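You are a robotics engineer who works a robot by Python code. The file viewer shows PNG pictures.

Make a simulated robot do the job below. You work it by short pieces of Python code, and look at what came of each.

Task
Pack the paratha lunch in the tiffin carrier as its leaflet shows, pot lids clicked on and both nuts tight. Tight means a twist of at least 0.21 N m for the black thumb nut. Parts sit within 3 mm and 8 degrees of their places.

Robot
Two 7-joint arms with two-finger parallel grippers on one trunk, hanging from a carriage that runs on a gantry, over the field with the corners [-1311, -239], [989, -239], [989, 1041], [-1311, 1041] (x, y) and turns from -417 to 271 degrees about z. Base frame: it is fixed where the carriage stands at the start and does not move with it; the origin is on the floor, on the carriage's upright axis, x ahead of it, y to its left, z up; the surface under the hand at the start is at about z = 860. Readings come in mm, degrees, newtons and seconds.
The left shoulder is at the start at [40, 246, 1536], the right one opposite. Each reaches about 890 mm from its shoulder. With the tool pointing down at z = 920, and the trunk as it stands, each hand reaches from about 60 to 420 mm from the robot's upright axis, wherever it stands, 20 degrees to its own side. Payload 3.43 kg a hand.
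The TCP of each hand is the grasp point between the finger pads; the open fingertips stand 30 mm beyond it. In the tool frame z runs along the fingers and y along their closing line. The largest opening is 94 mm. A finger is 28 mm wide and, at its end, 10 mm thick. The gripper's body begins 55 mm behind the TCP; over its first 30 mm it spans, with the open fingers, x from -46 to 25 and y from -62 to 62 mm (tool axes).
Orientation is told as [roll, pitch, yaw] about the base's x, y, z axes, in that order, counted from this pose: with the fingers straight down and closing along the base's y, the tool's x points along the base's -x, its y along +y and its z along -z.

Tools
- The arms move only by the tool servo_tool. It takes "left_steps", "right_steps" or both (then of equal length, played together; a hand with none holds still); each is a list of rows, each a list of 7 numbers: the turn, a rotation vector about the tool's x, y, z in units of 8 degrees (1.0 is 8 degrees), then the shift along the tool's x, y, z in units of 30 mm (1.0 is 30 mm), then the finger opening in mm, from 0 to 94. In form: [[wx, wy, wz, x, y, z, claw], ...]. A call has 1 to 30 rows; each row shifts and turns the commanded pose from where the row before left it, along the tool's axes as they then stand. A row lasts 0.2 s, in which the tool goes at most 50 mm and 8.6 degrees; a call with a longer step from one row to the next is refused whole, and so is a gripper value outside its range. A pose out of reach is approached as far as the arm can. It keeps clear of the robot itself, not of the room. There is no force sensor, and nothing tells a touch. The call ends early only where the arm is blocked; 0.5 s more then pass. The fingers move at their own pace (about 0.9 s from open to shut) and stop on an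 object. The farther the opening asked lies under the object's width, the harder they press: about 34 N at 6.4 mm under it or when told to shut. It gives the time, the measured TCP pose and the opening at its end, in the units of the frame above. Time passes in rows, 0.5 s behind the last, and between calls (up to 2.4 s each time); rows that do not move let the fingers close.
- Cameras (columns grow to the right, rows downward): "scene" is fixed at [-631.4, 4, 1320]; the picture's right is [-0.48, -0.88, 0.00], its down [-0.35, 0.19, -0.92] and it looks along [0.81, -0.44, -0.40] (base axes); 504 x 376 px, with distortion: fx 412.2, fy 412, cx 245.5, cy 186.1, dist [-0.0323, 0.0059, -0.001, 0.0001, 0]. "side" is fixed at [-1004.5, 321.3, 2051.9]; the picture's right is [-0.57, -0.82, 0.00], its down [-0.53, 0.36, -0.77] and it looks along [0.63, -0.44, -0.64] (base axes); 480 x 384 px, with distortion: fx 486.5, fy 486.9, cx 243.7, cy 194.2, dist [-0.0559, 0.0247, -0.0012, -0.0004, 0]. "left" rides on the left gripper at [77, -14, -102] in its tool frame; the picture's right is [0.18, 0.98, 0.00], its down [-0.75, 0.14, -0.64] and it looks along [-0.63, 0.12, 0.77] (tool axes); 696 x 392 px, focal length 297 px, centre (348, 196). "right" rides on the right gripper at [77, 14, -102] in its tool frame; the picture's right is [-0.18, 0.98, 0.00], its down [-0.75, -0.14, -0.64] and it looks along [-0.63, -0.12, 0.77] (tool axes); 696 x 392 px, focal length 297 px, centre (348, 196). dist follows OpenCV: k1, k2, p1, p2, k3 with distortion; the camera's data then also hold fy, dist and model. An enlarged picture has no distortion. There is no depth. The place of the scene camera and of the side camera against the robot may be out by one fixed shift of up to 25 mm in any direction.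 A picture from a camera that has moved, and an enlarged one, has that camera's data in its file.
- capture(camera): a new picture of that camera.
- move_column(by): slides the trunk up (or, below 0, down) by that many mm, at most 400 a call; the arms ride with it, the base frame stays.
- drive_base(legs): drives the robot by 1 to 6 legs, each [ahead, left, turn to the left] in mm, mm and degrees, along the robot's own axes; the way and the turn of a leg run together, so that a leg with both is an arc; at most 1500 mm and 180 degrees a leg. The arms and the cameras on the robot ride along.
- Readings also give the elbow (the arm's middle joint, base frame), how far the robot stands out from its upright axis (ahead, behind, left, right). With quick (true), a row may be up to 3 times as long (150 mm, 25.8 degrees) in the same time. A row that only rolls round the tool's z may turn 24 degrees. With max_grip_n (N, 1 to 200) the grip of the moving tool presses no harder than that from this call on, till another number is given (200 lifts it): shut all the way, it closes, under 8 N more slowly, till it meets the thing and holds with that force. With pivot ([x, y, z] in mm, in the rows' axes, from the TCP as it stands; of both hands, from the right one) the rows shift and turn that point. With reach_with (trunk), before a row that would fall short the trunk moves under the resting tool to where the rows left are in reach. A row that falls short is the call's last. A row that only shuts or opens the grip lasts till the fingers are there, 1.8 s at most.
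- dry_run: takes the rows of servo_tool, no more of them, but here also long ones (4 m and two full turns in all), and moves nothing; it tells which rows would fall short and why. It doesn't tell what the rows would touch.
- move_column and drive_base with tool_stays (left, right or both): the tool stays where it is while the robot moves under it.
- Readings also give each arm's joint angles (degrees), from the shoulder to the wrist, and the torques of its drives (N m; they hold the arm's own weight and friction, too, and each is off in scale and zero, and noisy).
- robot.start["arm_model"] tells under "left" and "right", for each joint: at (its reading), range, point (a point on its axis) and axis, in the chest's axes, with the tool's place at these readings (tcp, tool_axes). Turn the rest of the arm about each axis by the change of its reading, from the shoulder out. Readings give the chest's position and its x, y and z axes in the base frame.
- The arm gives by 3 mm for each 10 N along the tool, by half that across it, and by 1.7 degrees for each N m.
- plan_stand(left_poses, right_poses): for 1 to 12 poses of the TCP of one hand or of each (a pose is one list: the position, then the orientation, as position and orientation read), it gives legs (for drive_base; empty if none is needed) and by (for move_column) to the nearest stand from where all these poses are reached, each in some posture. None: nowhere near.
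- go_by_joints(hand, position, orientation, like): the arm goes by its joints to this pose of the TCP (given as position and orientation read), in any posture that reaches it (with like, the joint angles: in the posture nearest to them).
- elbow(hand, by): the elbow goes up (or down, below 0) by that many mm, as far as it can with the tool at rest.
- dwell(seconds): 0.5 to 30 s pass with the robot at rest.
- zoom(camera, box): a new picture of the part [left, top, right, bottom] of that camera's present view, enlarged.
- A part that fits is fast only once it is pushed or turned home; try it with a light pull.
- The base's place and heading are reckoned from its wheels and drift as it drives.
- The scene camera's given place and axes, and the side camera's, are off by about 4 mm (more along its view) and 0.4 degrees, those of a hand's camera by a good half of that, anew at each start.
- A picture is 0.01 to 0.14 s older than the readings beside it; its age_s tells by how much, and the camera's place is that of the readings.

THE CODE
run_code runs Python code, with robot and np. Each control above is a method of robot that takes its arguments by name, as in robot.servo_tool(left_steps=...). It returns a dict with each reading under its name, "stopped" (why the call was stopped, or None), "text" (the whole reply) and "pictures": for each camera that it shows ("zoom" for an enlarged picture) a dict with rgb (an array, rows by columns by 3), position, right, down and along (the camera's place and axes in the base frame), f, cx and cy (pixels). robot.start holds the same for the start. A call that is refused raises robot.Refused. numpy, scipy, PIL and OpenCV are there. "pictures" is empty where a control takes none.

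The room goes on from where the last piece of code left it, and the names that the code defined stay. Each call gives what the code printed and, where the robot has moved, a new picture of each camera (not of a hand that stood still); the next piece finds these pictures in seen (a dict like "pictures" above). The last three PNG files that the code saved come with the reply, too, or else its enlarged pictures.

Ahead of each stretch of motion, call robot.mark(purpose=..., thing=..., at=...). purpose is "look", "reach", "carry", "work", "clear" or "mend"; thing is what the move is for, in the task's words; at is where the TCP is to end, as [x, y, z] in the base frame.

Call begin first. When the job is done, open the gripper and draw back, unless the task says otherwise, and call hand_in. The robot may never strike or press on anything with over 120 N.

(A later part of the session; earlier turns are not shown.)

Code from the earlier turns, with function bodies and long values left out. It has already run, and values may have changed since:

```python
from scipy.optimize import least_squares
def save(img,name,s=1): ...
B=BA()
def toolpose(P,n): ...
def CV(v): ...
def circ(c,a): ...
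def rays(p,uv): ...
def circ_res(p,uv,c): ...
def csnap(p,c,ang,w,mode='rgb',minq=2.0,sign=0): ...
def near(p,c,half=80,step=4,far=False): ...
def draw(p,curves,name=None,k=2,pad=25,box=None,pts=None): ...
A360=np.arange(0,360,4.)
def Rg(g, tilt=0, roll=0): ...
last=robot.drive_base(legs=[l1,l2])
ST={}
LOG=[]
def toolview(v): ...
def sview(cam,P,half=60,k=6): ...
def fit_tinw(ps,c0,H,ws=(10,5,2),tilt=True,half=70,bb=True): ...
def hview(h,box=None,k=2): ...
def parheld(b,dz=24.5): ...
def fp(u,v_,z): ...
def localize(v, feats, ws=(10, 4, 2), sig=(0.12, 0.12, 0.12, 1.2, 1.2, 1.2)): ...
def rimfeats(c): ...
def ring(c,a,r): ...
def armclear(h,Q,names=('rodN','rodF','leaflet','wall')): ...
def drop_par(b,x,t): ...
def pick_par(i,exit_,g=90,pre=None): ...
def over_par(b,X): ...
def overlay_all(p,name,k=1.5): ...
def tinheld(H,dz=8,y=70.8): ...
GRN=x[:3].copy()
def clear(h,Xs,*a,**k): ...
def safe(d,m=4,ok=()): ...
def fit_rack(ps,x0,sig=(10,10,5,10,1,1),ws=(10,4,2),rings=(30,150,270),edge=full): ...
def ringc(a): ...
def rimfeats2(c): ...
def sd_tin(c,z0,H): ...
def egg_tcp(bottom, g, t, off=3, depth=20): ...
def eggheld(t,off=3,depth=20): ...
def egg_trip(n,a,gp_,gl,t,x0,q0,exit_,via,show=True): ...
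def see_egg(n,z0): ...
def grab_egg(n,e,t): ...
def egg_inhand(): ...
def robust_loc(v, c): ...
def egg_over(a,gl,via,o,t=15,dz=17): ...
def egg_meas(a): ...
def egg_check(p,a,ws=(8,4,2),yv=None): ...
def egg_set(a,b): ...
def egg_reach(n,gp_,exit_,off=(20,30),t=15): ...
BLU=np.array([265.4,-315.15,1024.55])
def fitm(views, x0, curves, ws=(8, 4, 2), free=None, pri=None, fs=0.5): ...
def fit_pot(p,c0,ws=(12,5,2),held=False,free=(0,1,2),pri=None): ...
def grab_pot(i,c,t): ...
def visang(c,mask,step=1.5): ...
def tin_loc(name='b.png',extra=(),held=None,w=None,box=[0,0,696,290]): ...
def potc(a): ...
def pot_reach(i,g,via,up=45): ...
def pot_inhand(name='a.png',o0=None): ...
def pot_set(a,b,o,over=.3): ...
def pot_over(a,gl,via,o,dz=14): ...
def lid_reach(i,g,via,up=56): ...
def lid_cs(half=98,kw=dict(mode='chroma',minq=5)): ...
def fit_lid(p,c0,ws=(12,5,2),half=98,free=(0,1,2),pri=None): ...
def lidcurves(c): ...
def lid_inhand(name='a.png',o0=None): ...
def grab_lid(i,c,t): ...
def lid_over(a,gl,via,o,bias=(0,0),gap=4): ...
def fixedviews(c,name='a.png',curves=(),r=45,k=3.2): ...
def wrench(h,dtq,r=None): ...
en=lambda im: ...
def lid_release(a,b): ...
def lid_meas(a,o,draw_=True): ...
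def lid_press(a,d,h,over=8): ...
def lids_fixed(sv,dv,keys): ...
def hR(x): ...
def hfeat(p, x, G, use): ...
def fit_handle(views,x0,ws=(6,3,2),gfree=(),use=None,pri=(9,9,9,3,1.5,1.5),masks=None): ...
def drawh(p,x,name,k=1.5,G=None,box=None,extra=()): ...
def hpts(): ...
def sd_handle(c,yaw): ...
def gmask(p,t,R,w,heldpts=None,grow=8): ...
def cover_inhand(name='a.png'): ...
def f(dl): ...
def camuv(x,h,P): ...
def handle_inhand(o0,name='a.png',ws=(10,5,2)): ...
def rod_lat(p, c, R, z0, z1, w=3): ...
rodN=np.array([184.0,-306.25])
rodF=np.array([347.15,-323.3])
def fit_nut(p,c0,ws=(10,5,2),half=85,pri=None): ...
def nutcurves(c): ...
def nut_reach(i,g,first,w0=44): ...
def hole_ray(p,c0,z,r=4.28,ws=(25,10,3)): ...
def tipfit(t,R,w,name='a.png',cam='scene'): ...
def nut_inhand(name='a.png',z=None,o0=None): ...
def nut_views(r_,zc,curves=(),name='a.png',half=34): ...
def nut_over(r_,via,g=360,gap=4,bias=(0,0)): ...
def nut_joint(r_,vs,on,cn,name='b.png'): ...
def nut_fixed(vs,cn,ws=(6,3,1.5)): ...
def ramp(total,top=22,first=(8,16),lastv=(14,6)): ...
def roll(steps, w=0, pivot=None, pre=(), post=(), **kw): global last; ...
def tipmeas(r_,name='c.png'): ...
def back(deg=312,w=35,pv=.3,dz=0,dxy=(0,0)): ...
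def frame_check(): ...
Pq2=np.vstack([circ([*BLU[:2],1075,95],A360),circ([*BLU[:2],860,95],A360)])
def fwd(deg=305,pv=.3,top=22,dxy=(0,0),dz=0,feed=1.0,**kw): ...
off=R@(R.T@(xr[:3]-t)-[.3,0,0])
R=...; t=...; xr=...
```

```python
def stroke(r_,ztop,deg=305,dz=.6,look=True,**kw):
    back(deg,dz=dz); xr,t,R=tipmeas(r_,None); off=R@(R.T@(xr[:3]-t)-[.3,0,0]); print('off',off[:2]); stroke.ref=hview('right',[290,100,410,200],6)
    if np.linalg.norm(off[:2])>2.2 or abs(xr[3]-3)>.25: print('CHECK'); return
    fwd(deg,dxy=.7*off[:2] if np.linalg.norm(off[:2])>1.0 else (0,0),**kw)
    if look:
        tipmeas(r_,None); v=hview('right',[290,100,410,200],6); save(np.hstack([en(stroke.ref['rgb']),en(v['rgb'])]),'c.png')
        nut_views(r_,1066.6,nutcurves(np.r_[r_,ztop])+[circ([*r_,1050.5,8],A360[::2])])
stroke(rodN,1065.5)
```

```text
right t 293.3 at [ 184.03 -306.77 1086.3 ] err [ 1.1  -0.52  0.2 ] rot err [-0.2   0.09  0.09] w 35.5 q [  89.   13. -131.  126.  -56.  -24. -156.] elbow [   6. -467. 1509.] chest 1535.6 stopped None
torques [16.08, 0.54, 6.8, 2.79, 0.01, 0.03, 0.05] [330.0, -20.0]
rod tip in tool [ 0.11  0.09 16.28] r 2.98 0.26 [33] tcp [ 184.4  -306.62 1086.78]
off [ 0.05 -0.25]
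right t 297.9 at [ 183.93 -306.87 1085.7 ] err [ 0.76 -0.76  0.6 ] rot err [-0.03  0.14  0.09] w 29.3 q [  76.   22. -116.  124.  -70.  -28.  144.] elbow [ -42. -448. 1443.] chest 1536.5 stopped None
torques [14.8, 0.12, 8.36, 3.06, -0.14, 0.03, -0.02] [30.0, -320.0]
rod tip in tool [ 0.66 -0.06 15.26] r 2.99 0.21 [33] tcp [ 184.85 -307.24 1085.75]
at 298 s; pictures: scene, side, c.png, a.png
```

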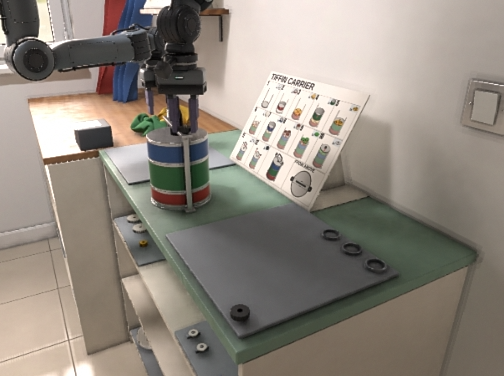

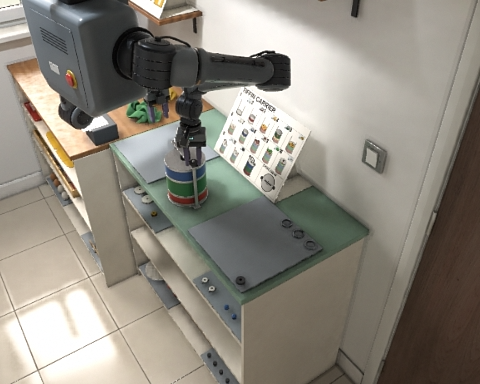

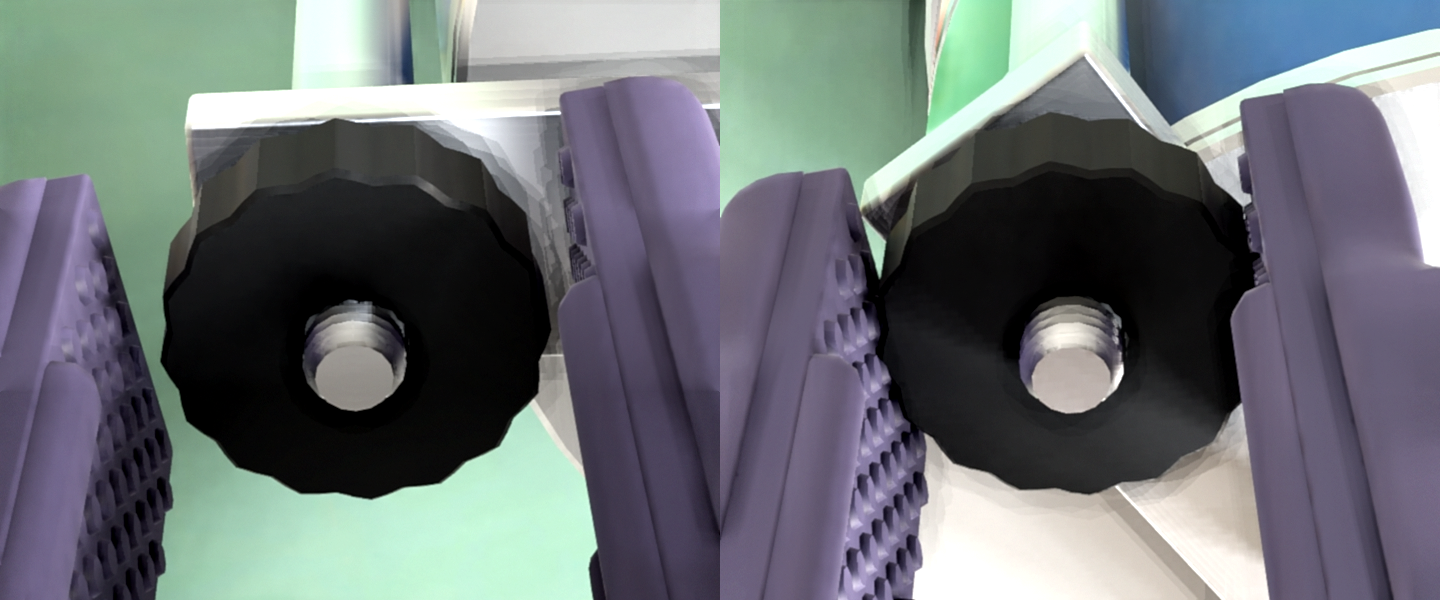

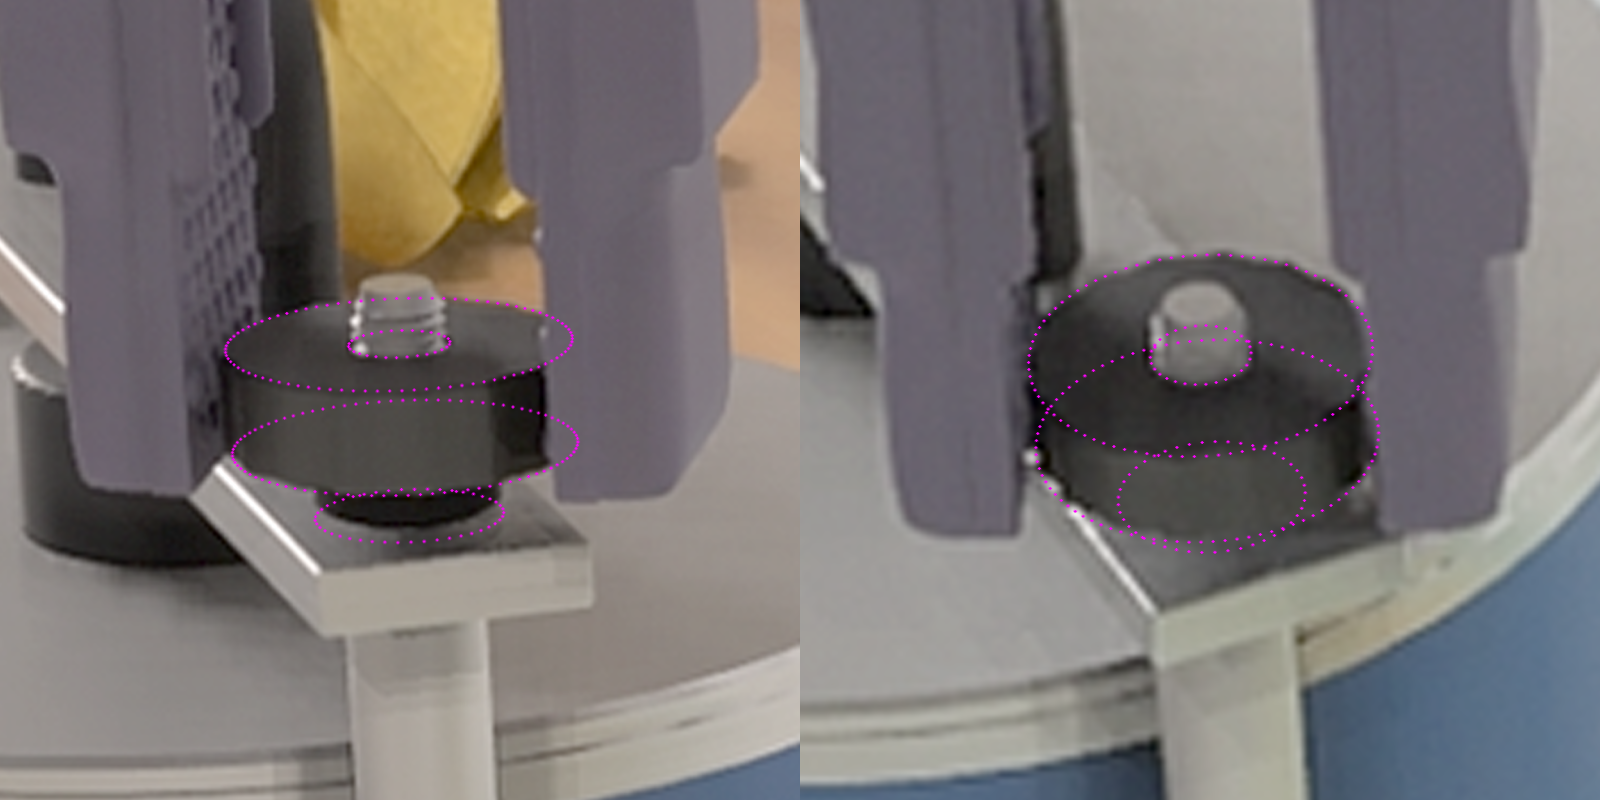

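```python
back(305,dz=.3); xr,t,R=tipmeas(rodN,None); off=R@(R.T@(xr[:3]-t)-[.3,0,0]); print('off',off[:2]); ref=hview('right',[290,100,410,200],6)
if np.linalg.norm(off[:2])<1.0:
    roll([16]+[22]*8+[18,14,12,10,10,10,10,8,8,5],w=0,pivot=[.3,0,0],pre=[[0,0,0,0,0,0,0],[0,0,1.,0,0,1/30,0]])
    tipmeas(rodN,None); v=hview('right',[290,100,410,200],6); save(np.hstack([en(ref['rgb']),en(v['rgb'])]),'c.png')
    nut_views(rodN,1066.6,nutcurves(np.r_[rodN,1064.45])+[circ([*rodN,1050.5,8],A360[::2])]); _=frame_check()
```

```text
right t 302.0 at [ 184.03 -307.27 1086.  ] err [ 1.1  -1.02  0.6 ] rot err [ 0.    0.   -0.01] w 35.4 q [  89.   13. -131.  125.  -56.  -24. -156.] elbow [   4. -469. 1507.] chest 1536.2 stopped None
torques [15.2, -0.43, 7.36, 2.5, -0.13, 0.09, 0.06] [330.0, -20.0]
rod tip in tool [ 2.34 -0.24 14.83] r 3.83 0.62 [30] tcp [ 184.79 -308.08 1085.34]
off [-0.32  2.02]
at 302 s; pictures: scene, right, side, 1191_zoom.png, 1192_zoom.png, 1193_zoom.png
```

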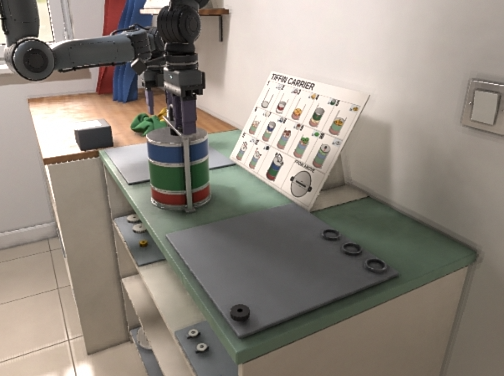

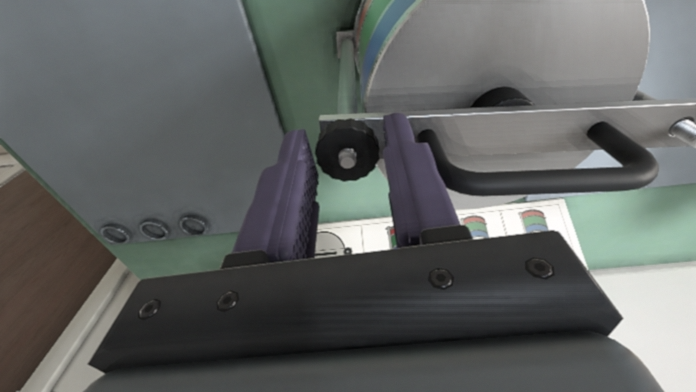

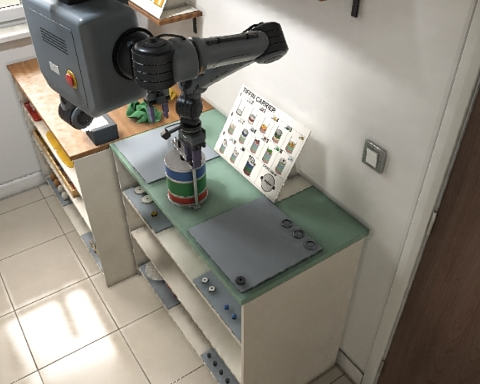

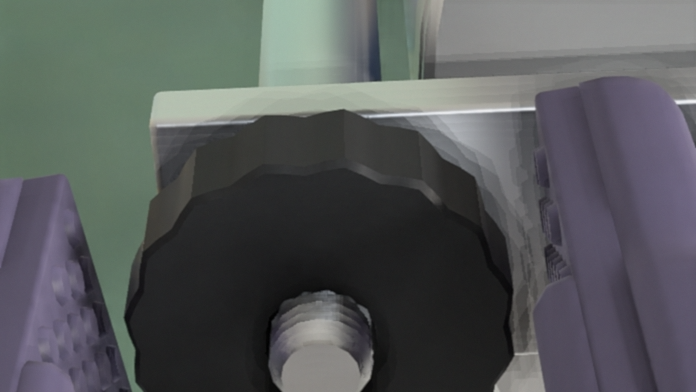

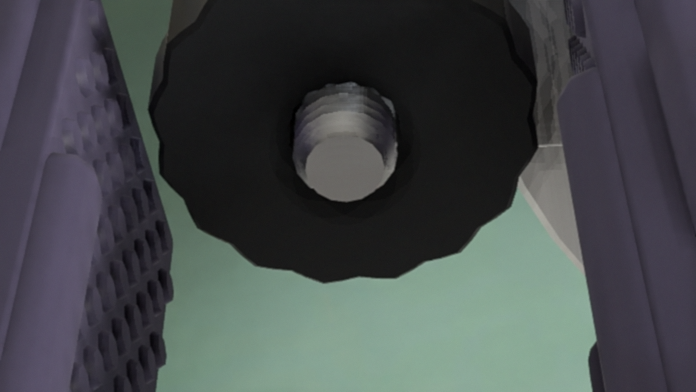

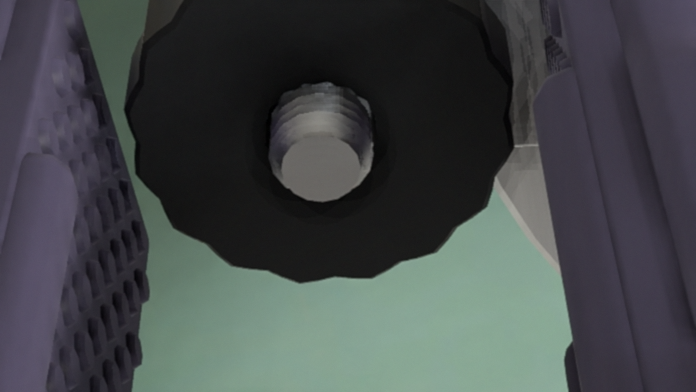

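```python
def tipmeas(r_,name='c.png'):
    vh=hview('right',[290,100,410,200],6); p=CV(vh); t,R=toolpose(B.p,vh['pose']); best=None
    for dx in(-2,-1,0,1,2):
        for dy in(-1,0,1):
            xr,r,n,ob=fitm([p],[*(t+R@[dx,dy,0])[:2],1070.5,3.0],[(lambda x:x,lambda p,c:near(p,c,100,6,far=True),dict(sign=-1,minq=3),1)],ws=(9,4,2),free=(0,1))
            if n[0]>5:
                sc=(np.abs(circ_res(p,ob[0][3],xr))<.6).sum()
                if best is None or sc>best[0]: best=(sc,xr,r,n)
    sc,xr,r,n=best; print('rod tip in tool',R.T@(xr[:3]-t),'inliers',sc,r,n,'tcp',t); H_,W_=p['rgb'].shape[:2]
    if name: draw(p,[circ(xr,A360[::3])],name,k=1.3,box=[0,0,W_,H_])
    return xr,t,R
xr,t,R=tipmeas(rodN,None); off=R@(R.T@(xr[:3]-t)-[.3,0,0]); print('off',off[:2])
if np.linalg.norm(off[:2])<1.0:
    roll([16]+[22]*8+[18,14,12,10,10,10,10,8,8,5],w=0,pivot=[.3,0,0],pre=[[0,0,0,0,0,0,0],[0,0,1.,0,0,1/30,0]])
    tipmeas(rodN,None); v=hview('right',[290,100,410,200],6); save(np.hstack([en(ref['rgb']),en(v['rgb'])]),'c.png')
    nut_views(rodN,1066.6,nutcurves(np.r_[rodN,1064.45])+[circ([*rodN,1050.5,8],A360[::2])]); _=frame_check()
```

```text
Traceback (most recent call last):
  File "code163", line 12, in <module>
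    xr,t,R=tipmeas(rodN,None); off=R@(R.T@(xr[:3]-t)-[.3,0,0]); print('off',off[:2])
           ~~~~~~~^^^^^^^^^^^
  File "code163", line 5, in tipmeas
    xr,r,n,ob=fitm([p],[*(t+R@[dx,dy,0])[:2],1070.5,3.0],[(lambda x:x,lambda p,c:near(p,c,100,6,far=True),dict(sign=-1,minq=3),1)],ws=(9,4,2),free=(0,1))
              ~~~~^^^^^^^^^^^^^^^^^^^^^^^^^^^^^^^^^^^^^^^^^^^^^^^^^^^^^^^^^^^^^^^^^^^^^^^^^^^^^^^^^^^^^^^^^^^^^^^^^^^^^^^^^^^^^^^^^^^^^^^^^^^^^^^^^^^^^^^
  File "code102", line 11, in fitm
    x[free]=least_squares(f,x[free],loss='cauchy',f_scale=fs).x
            ~~~~~~~~~~~~~^^^^^^^^^^^^^^^^^^^^^^^^^^^^^^^^^^^^
  File "code102", line 10, in f
    z=x.copy(); z[free]=y; return np.concatenate([circ_res(p,uv,cf(z))*wt for p,cf,wt,uv in ob if len(uv)]+([] if pri is None else [(z-x0)/pri]))
                                  ~~~~~~~~~~~~~~^^^^^^^^^^^^^^^^^^^^^^^^^^^^^^^^^^^^^^^^^^^^^^^^^^^^^^^^^^^^^^^^^^^^^^^^^^^^^^^^^^^^^^^^^^^^^^^^^
ValueError: need at least one array to concatenate
at 302 s; pictures: 1196_zoom.png, 1197_zoom.png, 1198_zoom.png
```

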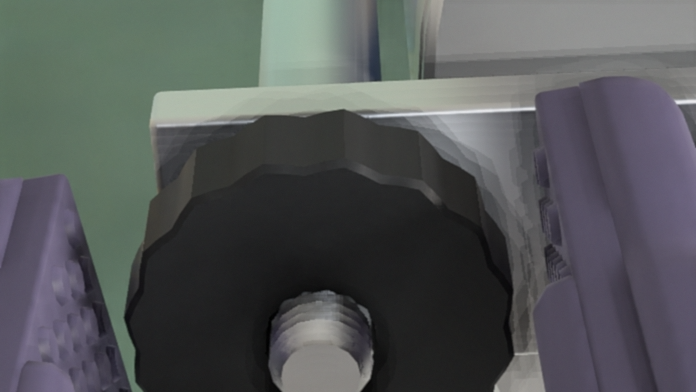

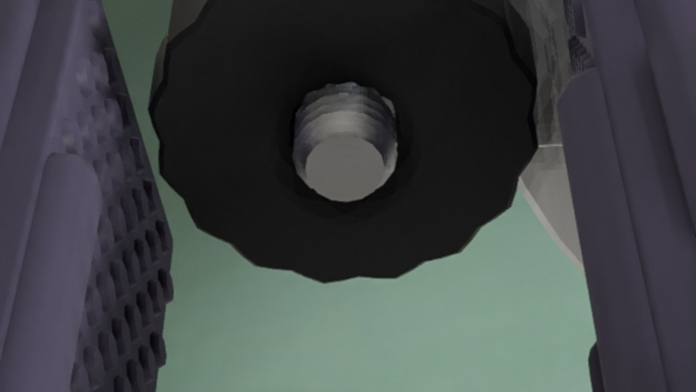

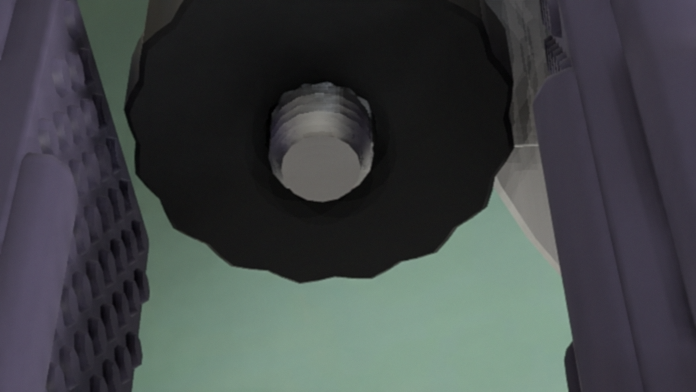

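```python
def tipmeas(r_,name='c.png'):
    vh=hview('right',[290,100,410,200],6); p=CV(vh); t,R=toolpose(B.p,vh['pose']); best=None
    for dx in(-2,-1,0,1,2):
        for dy in(-1,0,1):
            try: xr,r,n,ob=fitm([p],[*(t+R@[dx,dy,0])[:2],1070.5,3.0],[(lambda x:x,lambda p,c:near(p,c,100,6,far=True),dict(sign=-1,minq=3),1)],ws=(9,4,2),free=(0,1))
            except ValueError: continue
            if n[0]>5:
                sc=(np.abs(circ_res(p,ob[0][3],xr))<.6).sum()
                if best is None or sc>best[0]: best=(sc,xr,r,n)
    sc,xr,r,n=best; print('rod tip in tool',R.T@(xr[:3]-t),'inliers',sc,r,n,'tcp',t); H_,W_=p['rgb'].shape[:2]
    if name: draw(p,[circ(xr,A360[::3])],name,k=1.3,box=[0,0,W_,H_])
    return xr,t,R
xr,t,R=tipmeas(rodN,None); off=R@(R.T@(xr[:3]-t)-[.3,0,0]); print('off',off[:2])
if np.linalg.norm(off[:2])<1.0:
    roll([16]+[22]*8+[18,14,12,10,10,10,10,8,8,5],w=0,pivot=[.3,0,0],pre=[[0,0,0,0,0,0,0],[0,0,1.,0,0,1/30,0]])
    tipmeas(rodN,None); v=hview('right',[290,100,410,200],6); save(np.hstack([en(ref['rgb']),en(v['rgb'])]),'c.png')
    nut_views(rodN,1066.6,nutcurves(np.r_[rodN,1064.45])+[circ([*rodN,1050.5,8],A360[::2])]); _=frame_check()
```

```text
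rod tip in tool [ 1.36 -0.42 14.83] inliers 23 0.24 [26] tcp [ 184.79 -308.08 1085.34]
off [-0.46  1.03]
at 302 s; pictures: 1200_zoom.png, 1201_zoom.png, 1202_zoom.png
```

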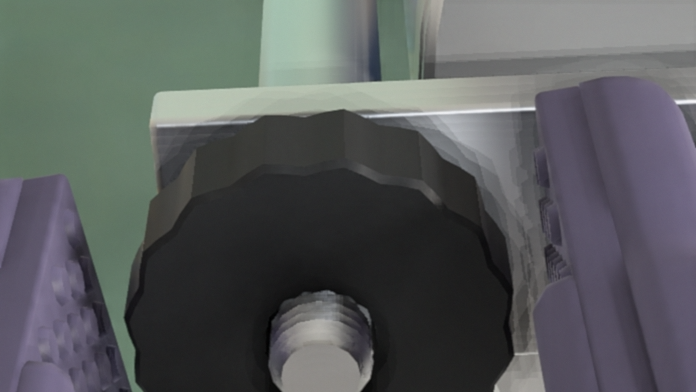

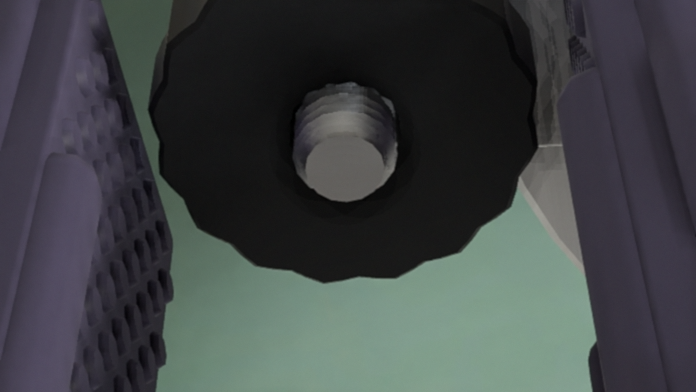

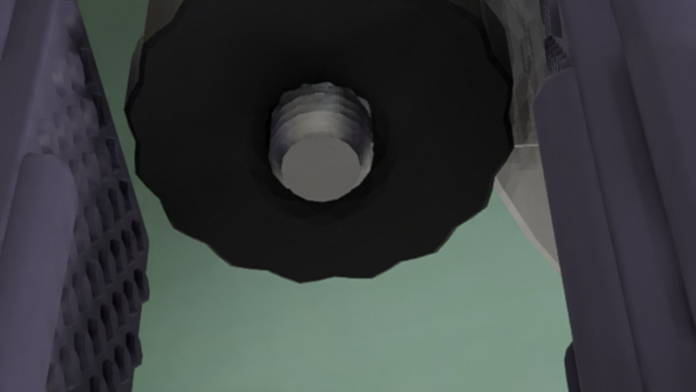

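```python
roll([16]+[22]*8+[18,14,12,10,10,10,10,8,8,5],w=0,pivot=[.6,-.1,0],pre=[[0,0,0,0,0,0,0],[0,0,1.,0,0,1/30,0]])
tipmeas(rodN,None); v=hview('right',[290,100,410,200],6); save(np.hstack([en(ref['rgb']),en(v['rgb'])]),'c.png')
nut_views(rodN,1066.6,nutcurves(np.r_[rodN,1064.45])+[circ([*rodN,1050.5,8],A360[::2])]); _=frame_check()
```

```text
right t 307.2 at [ 185.13 -307.87 1085.6 ] err [ 1.77 -1.97  1.2 ] rot err [0.14 0.03 0.09] w 29.0 q [  76.   22. -116.  124.  -70.  -28.  144.] elbow [ -47. -452. 1443.] chest 1536.1 stopped None
torques [14.61, 0.16, 7.98, 3.33, -0.12, 0.01, 0.15] [30.0, -320.0]
rod tip in tool [ 0.77 -0.03 14.46] inliers 24 0.2 [28] tcp [ 185.22 -308.35 1084.96]
tin [ 266.28 -315.26  974.94    0.19    0.53] n [66, 66, 6, 66, 65, 10] res 0.27
rodN lateral [0.09 6.  ] [0.15 6.  ]
at 307 s; pictures: scene, right, side, c.png, a.png
```

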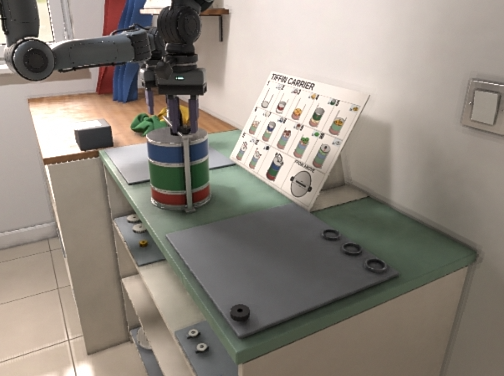

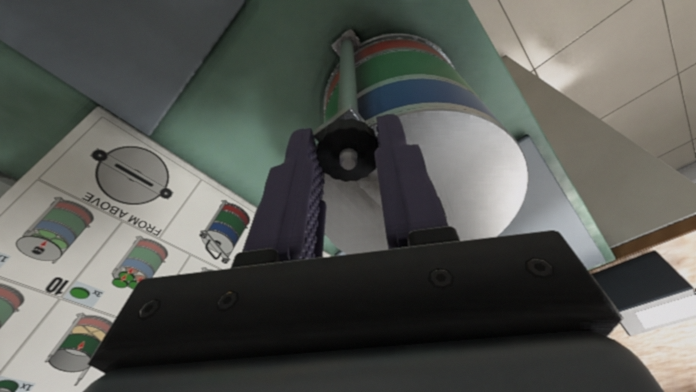

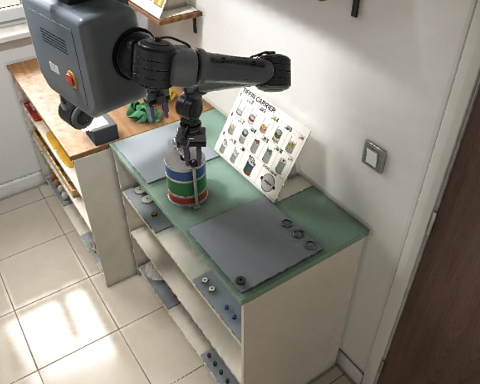

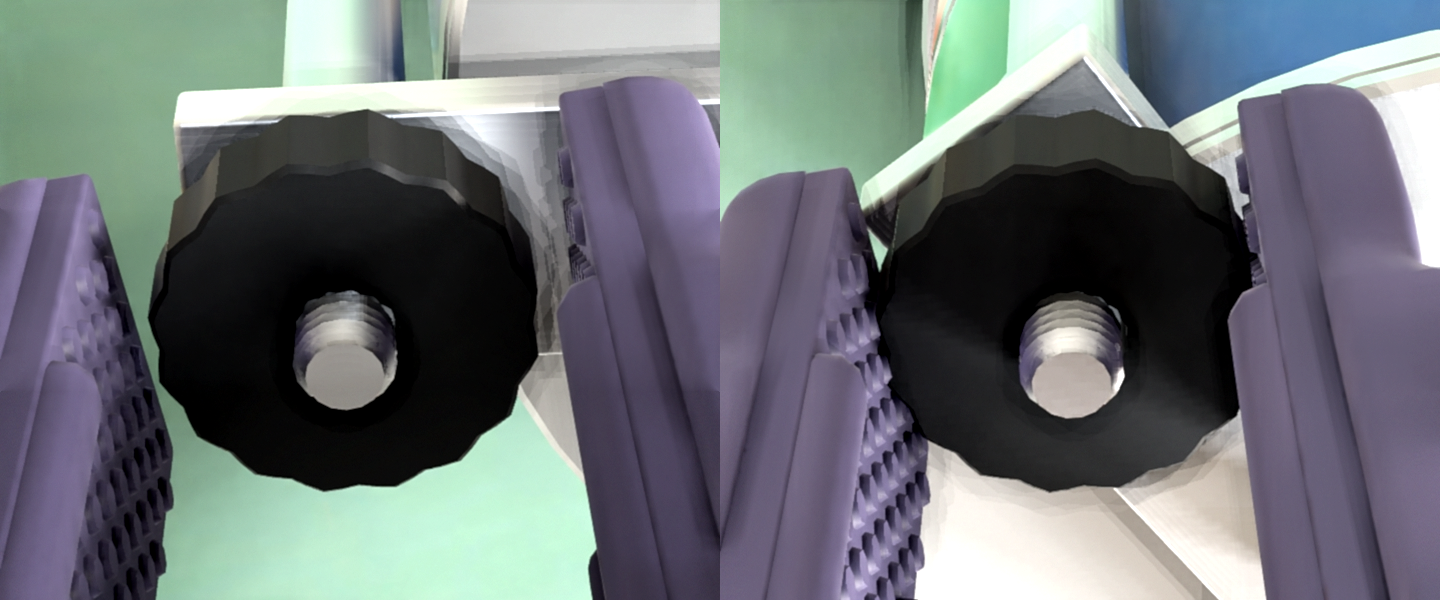

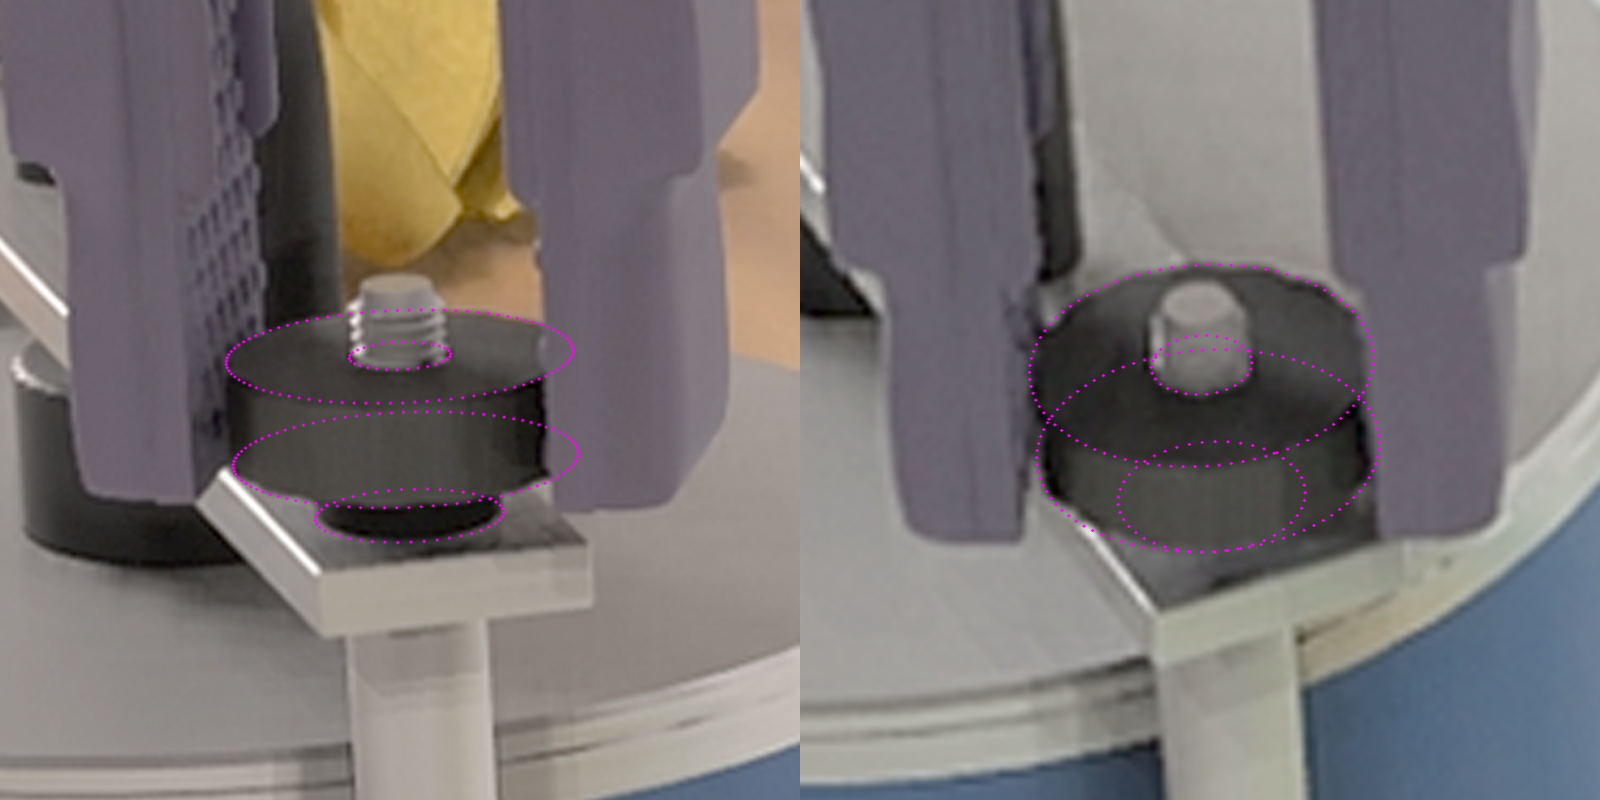

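```python
print('q7 torque history',[ (round(s[3]),s[6],r['right_joint torques'][6]) for h,s,r in LOG[-40:] if h=='right'])
ref=v; roll([5,5,5],w=0,pivot=[.6,0,0])
v=hview('right',[290,100,410,200],6); save(np.hstack([en(ref['rgb']),en(v['rgb'])]),'c.png'); _=frame_check()
```

```text
q7 torque history [(204, np.float64(0.0), 0.0), (204, np.float64(0.0), -0.01), (204, np.float64(0.0), -0.01), (204, np.float64(66.0), 0.04), (220, np.float64(76.0), -0.01), (220, np.float64(0.0), 0.0), (264, np.float64(0.0), 0.03), (264, np.float64(0.0), -0.03), (264, np.float64(0.0), 0.01), (264, np.float64(66.0), 0.04), (300, np.float64(76.0), 0.07), (300, np.float64(0.0), 0.09), (324, np.float64(0.0), 0.04), (324, np.float64(0.0), 0.03), (324, np.float64(0.0), -0.02), (324, np.float64(66.0), 0.02), (360, np.float64(34.0), -0.04), (360, np.float64(0.0), 0.1), (354, np.float64(0.0), -0.04), (354, np.float64(0.0), 0.01), (354, np.float64(42.0), 0.0), (348, np.float64(42.0), 0.03), (348, np.float64(0.0), 0.02), (360, np.float64(0.0), -0.02), (360, np.float64(0.0), 0.01), (360, np.float64(0.0), -0.02), (360, np.float64(0.0), 0.01), (140, np.float64(0.0), 0.07), (452, np.float64(35.0), 0.0), (147, np.float64(0.0), 0.1), (452, np.float64(35.0), 0.02), (147, np.float64(0.0), 0.08), (452, np.float64(35.0), 0.05), (147, np.float64(0.0), -0.02), (452, np.float64(35.0), 0.06), (147, np.float64(0.0), 0.15)]
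right t 308.1 at [ 185.03 -308.07 1085.6 ] err [ 1.77 -2.05  1.2 ] rot err [ 0.07 -0.07  0.29] w 29.4 q [  74.   22. -115.  124.  -72.  -29.  158.] elbow [ -51. -448. 1437.] chest 1536.1 stopped None
torques [14.34, 0.53, 8.52, 3.13, 0.03, 0.09, 0.22] [10.0, -340.0]
tin [ 266.28 -315.26  974.95    0.19    0.53] n [66, 66, 4, 65, 65, 10] res 0.25
rodN lateral [0.05 5.95] [0.15 6.  ]
at 308 s; pictures: scene, right, side, c.png
```

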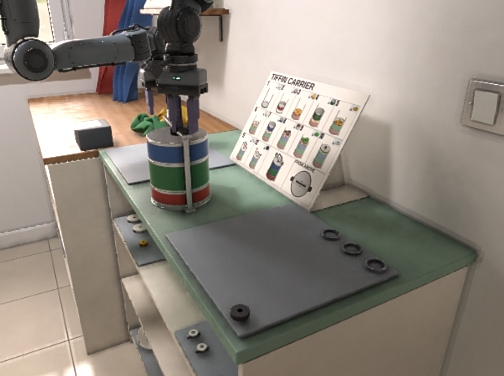

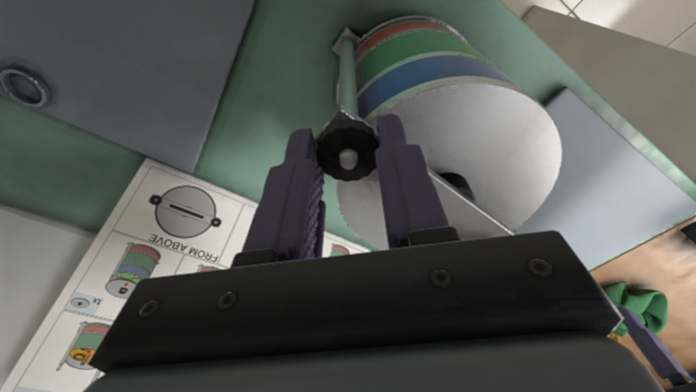

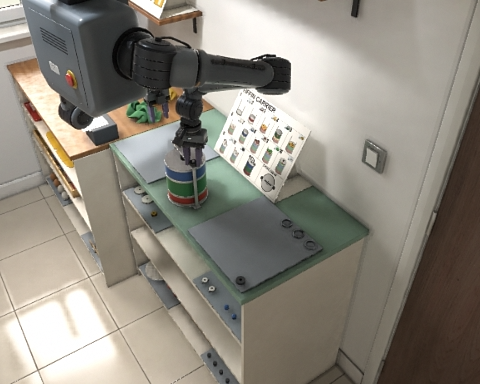

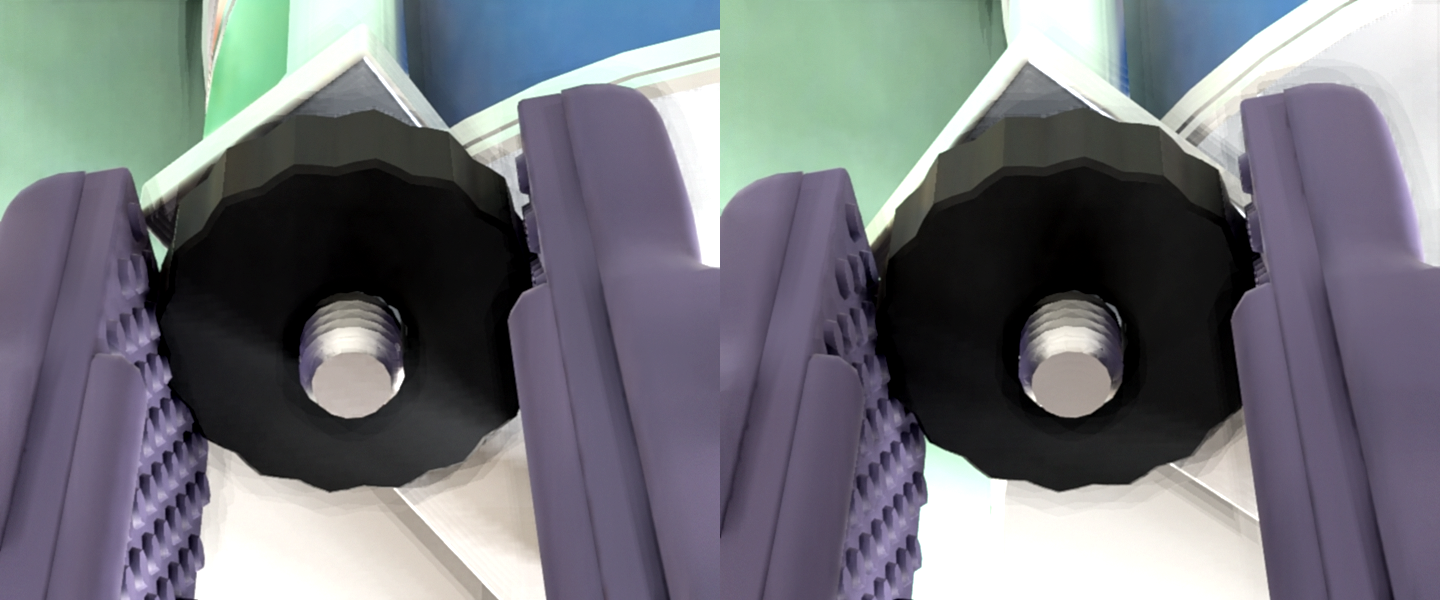

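```python
back(90,pv=.5); xr,t,R=tipmeas(rodN,None); print(R.T@(xr[:3]-t)); ref=hview('right',[290,100,410,200],6)
roll([4,7,7,5,2],w=0,pivot=[.5,0,0],pre=[[0,0,0,0,0,0,0]],max_grip_n=24)
v=hview('right',[290,100,410,200],6); save(np.hstack([en(ref['rgb']),en(v['rgb'])]),'c.png'); sv,dv=frame_check(); print('rodF lateral',rod_lat(CV(sv),rodF,4,1052,1066)[0],rod_lat(CV(dv),rodF,4,1052,1066)[0])
```

```text
right t 310.3 at [ 184.43 -306.57 1085.5 ] err [ 1.13 -1.26  1.1 ] rot err [0.01 0.14 0.19] w 35.3 q [  82.   18. -123.  125.  -64.  -26.   71.] elbow [ -25. -462. 1470.] chest 1535.8 stopped None
torques [15.53, -0.61, 7.54, 3.08, -0.01, 0.1, 0.01] [100.0, -250.0]
rod tip in tool [ 1.1   0.25 14.82] inliers 26 0.25 [30] tcp [ 184.07 -306.89 1085.32]
[ 1.1   0.25 14.82]
right t 312.8 at [ 184.13 -306.37 1085.3 ] err [ 0.73 -0.87  0.9 ] rot err [-0.03  0.1  -0.11] w 28.5 q [  80.   20. -121.  124.  -66.  -27.   95.] elbow [ -31. -459. 1461.] chest 1538.0 stopped None
torques [15.0, -0.59, 8.07, 2.91, -0.07, -0.02, -0.05] [80.0, -270.0]
tin [ 266.25 -315.26  974.97    0.19    0.52] n [66, 66, 5, 66, 65, 12] res 0.25
rodN lateral [0.05 5.95] [0.15 6.  ]
rodF lateral [-0.37  3.43] [0.38 4.38]
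at 313 s; pictures: scene, right, side, c.png
```

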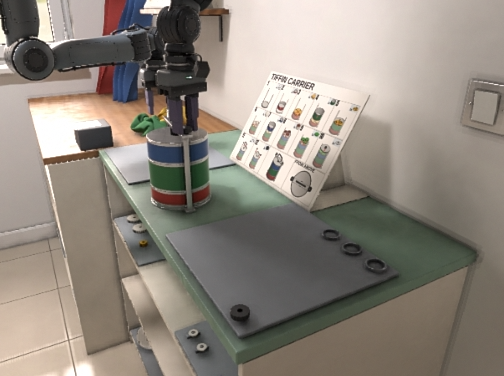

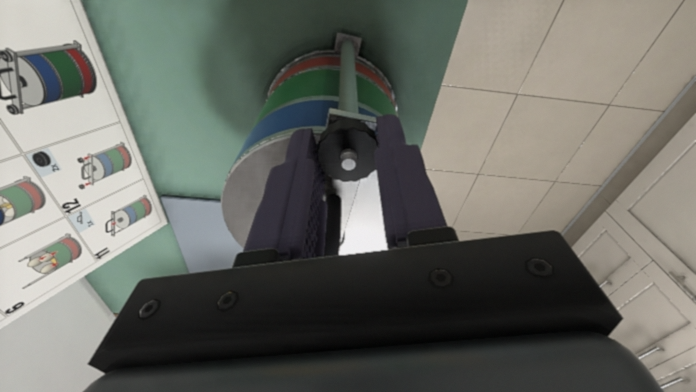

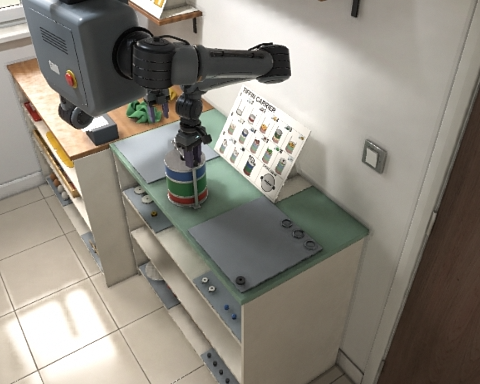

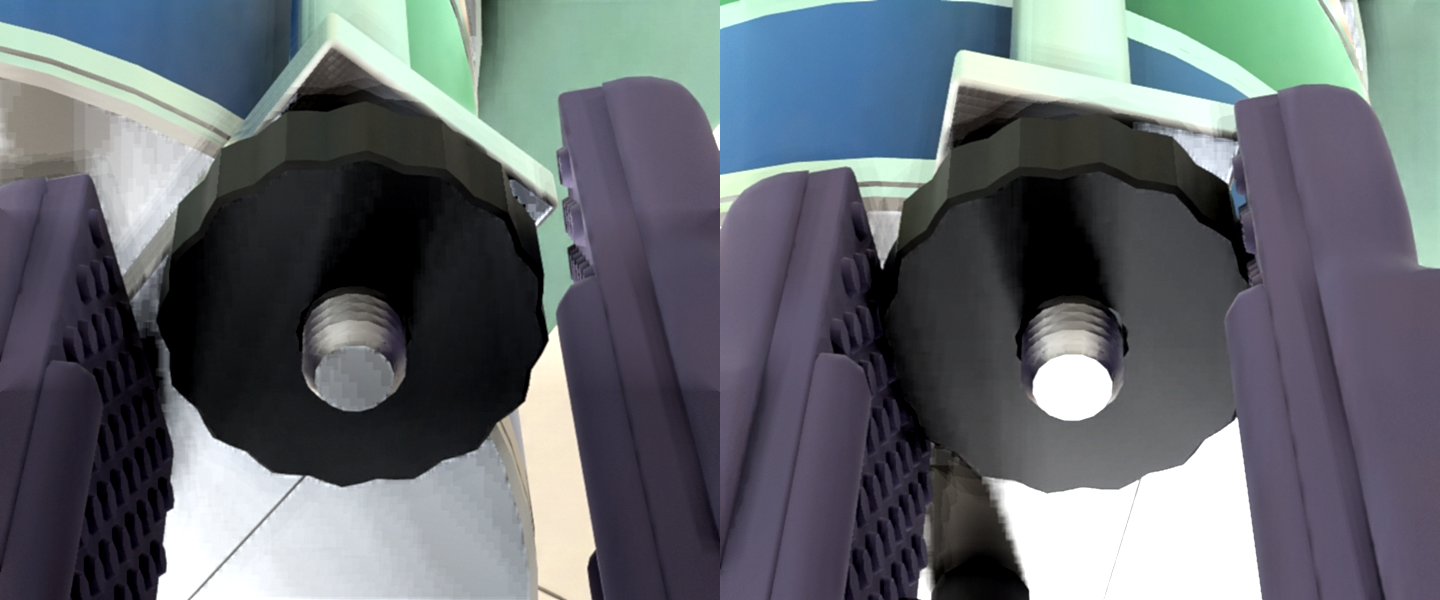

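```python
def flutes(v,ztop=1064.45,show=None):
    q=toolview(v); best=None; t,R=toolpose(B.p,v['pose']); dep=1085.3-ztop if show is None or not isinstance(show,float) else show
    # centre from the rod tip
    for dx in(-1,0,1,2):
        try: xr,r,n,ob=fitm([q],[dx,0,-(dep-(1070.5-ztop)),3.0],[(lambda x:x,lambda p,c:near(p,c,100,6,far=True),dict(sign=-1,minq=3),1)],ws=(9,4,2),free=(0,1))
        except ValueError: continue
        sc=(np.abs(circ_res(q,ob[0][3],xr))<.6).sum()
        if best is None or sc>best[0]: best=(sc,xr)
    c=np.r_[best[1][:2],-dep-.3,14.62]; uv=csnap(q,c,near(q,c,52,.7,far=True),14,sign=1,minq=2)
    d=rays(q,uv); P_=q['position']+d*((c[2]-q['position'][2])/d[:,2])[:,None]; a=np.arctan2(P_[:,1]-c[1],P_[:,0]-c[0]); rr=np.linalg.norm(P_[:,:2]-c[:2],axis=1); out=[]
    for N in(14,15,16,17,18):
        A=np.stack([a*0+1,np.cos(a),np.sin(a),np.cos(N*a),np.sin(N*a)],1); o=least_squares(lambda y:A@y-rr,np.r_[14.6,0,0,0,0],loss='cauchy',f_scale=.1); out.append((round(o.cost,2),N,round(np.hypot(*o.x[3:]),2),round(np.degrees(np.arctan2(o.x[4],o.x[3]))/N%(360/N),2)))
    print(sorted(out)[:2],len(uv)); return [o for o in out if o[1]==16][0][3]
f3=flutes(ref); f4=flutes(v); print('in tool (ccw +):',f3,f4,'world',(f3+222)%22.5,(f4+197)%22.5)
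for h,s,r in LOG[-6:]: print(np.round(s,1),r['right_orientation'],r['right_joint angles'],r['right_joint torques'],r['right_width'],r.get('time'))
print(last['text'][:1800])
```

```text
[(np.float64(0.11), 16, np.float64(0.3), np.float64(8.73)), (np.float64(0.34), 15, np.float64(0.29), np.float64(21.9))] 149
[(np.float64(0.32), 16, np.float64(0.29), np.float64(4.52)), (np.float64(0.41), 15, np.float64(0.29), np.float64(16.99))] 148
in tool (ccw +): 8.73 4.52 world 5.72999999999999 21.52000000000001
[ 183.2 -306.1 1085.1  147.     0.     0.     0. ] [-0.1, 0.1, -32.9] [75.8, 21.5, -116.5, 124.1, -70.4, -28.4, 143.9] [14.8, 0.12, 8.36, 3.06, -0.14, 0.03, -0.02] 29.3 None
[ 182.9 -306.2 1085.4  452.     0.     0.    35. ] [0.0, 0.0, -88.0] [88.6, 13.1, -130.7, 125.4, -55.5, -23.5, -156.4] [15.2, -0.43, 7.36, 2.5, -0.13, 0.09, 0.06] 35.4 None
[ 183.4 -305.9 1084.4  147.     0.     0.     0. ] [0.1, 0.1, -32.9] [75.7, 21.7, -116.4, 124.0, -70.3, -28.4, 143.5] [14.61, 0.16, 7.98, 3.33, -0.12, 0.01, 0.15] 29.0 None
[ 183.3 -306.  1084.4  132.     0.     0.     0. ] [0.1, 0.0, -47.7] [74.2, 22.4, -114.7, 123.9, -71.8, -29.0, 157.7] [14.34, 0.53, 8.52, 3.13, 0.03, 0.09, 0.22] 29.4 None
[ 183.3 -305.3 1084.4  222.     0.     0.    35. ] [0.1, 0.1, 42.2] [81.5, 18.2, -122.8, 124.7, -64.2, -26.2, 70.8] [15.53, -0.61, 7.54, 3.08, -0.01, 0.1, 0.01] 35.3 None
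[ 183.4 -305.5 1084.4  197.     0.     0.     0. ] [0.0, 0.1, 16.9] [79.5, 19.5, -120.9, 124.4, -66.0, -27.2, 95.1] [15.0, -0.59, 8.07, 2.91, -0.07, -0.02, -0.05] 28.5 None
time_s: 312.8
left_position: [599.7, -378.6, 1030.9]
left_orientation: [0.0, 0.1, 179.7]
left_width: 50.2
left_joint angles: [-5.9, 2.3, 3.3, 104.3, 16.9, -98.9, -120.1]
left_joint torques: [10.02, 1.34, 0.02, 9.11, -0.08, -0.04, -0.2]
left_elbow: [499.1, -36.5, 1196.6]
right_position: [184.6, -305.3, 1085.3]
right_orientation: [0.0, 0.1, 16.9]
right_width: 28.5
right_joint angles: [79.5, 19.5, -120.9, 124.4, -66.0, -27.2, 95.1]
right_joint torques: [15.0, -0.59, 8.07, 2.91, -0.07, -0.02, -0.05]
right_elbow: [-31.2, -459.0, 1460.8]
right joints allow a turn about the tool's z of: [80.0, -270.0]
trunk travel left (down, up): [-689.0, 92.0]
robot x, y, heading: [231.1, -42.5, -80.1]
stands out: [445.0, 94.0, 407.0, 408.0]
chest position: [233.2, -45.5, 1538.0]
chest axes: [[0.1749, -0.9846, 0.0], [0.9846, 0.1749, 0.0], [0.0, 0.0, 1.0]]
at 313 s; pictures: none, as the robot has not moved
```

```python
print(ST['right'])
roll([4,4],w=0,pivot=[.5,0,0])
v5=hview('right',[290,100,410,200],6); f5=flutes(v5); print('in tool',f4,'->',f5)
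save(np.hstack([en(v['rgb']),en(v5['rgb'])]),'c.png'); sv,dv=frame_check()
```

```text
[ 183.4  -305.49 1084.4   197.      0.      0.      0.  ]
right t 313.6 at [ 184.63 -306.17 1085.3 ] err [ 1.21 -0.6   0.9 ] rot err [-0.03  0.2   0.39] w 28.5 q [  79.   20. -120.  124.  -67.  -28.  102.] elbow [ -35. -457. 1457.] chest 1538.0 stopped None
torques [14.11, -0.25, 7.76, 3.12, -0.05, 0.09, 0.36] [70.0, -280.0]
[(np.float64(0.35), 16, np.float64(0.3), np.float64(8.56)), (np.float64(0.41), 15, np.float64(0.3), np.float64(21.11))] 147
in tool 4.52 -> 8.56
tin [ 266.26 -315.27  974.96    0.18    0.51] n [66, 66, 4, 66, 65, 11] res 0.24
rodN lateral [0. 6.] [0.15 6.  ]
at 314 s; pictures: scene, right, side, c.png
```

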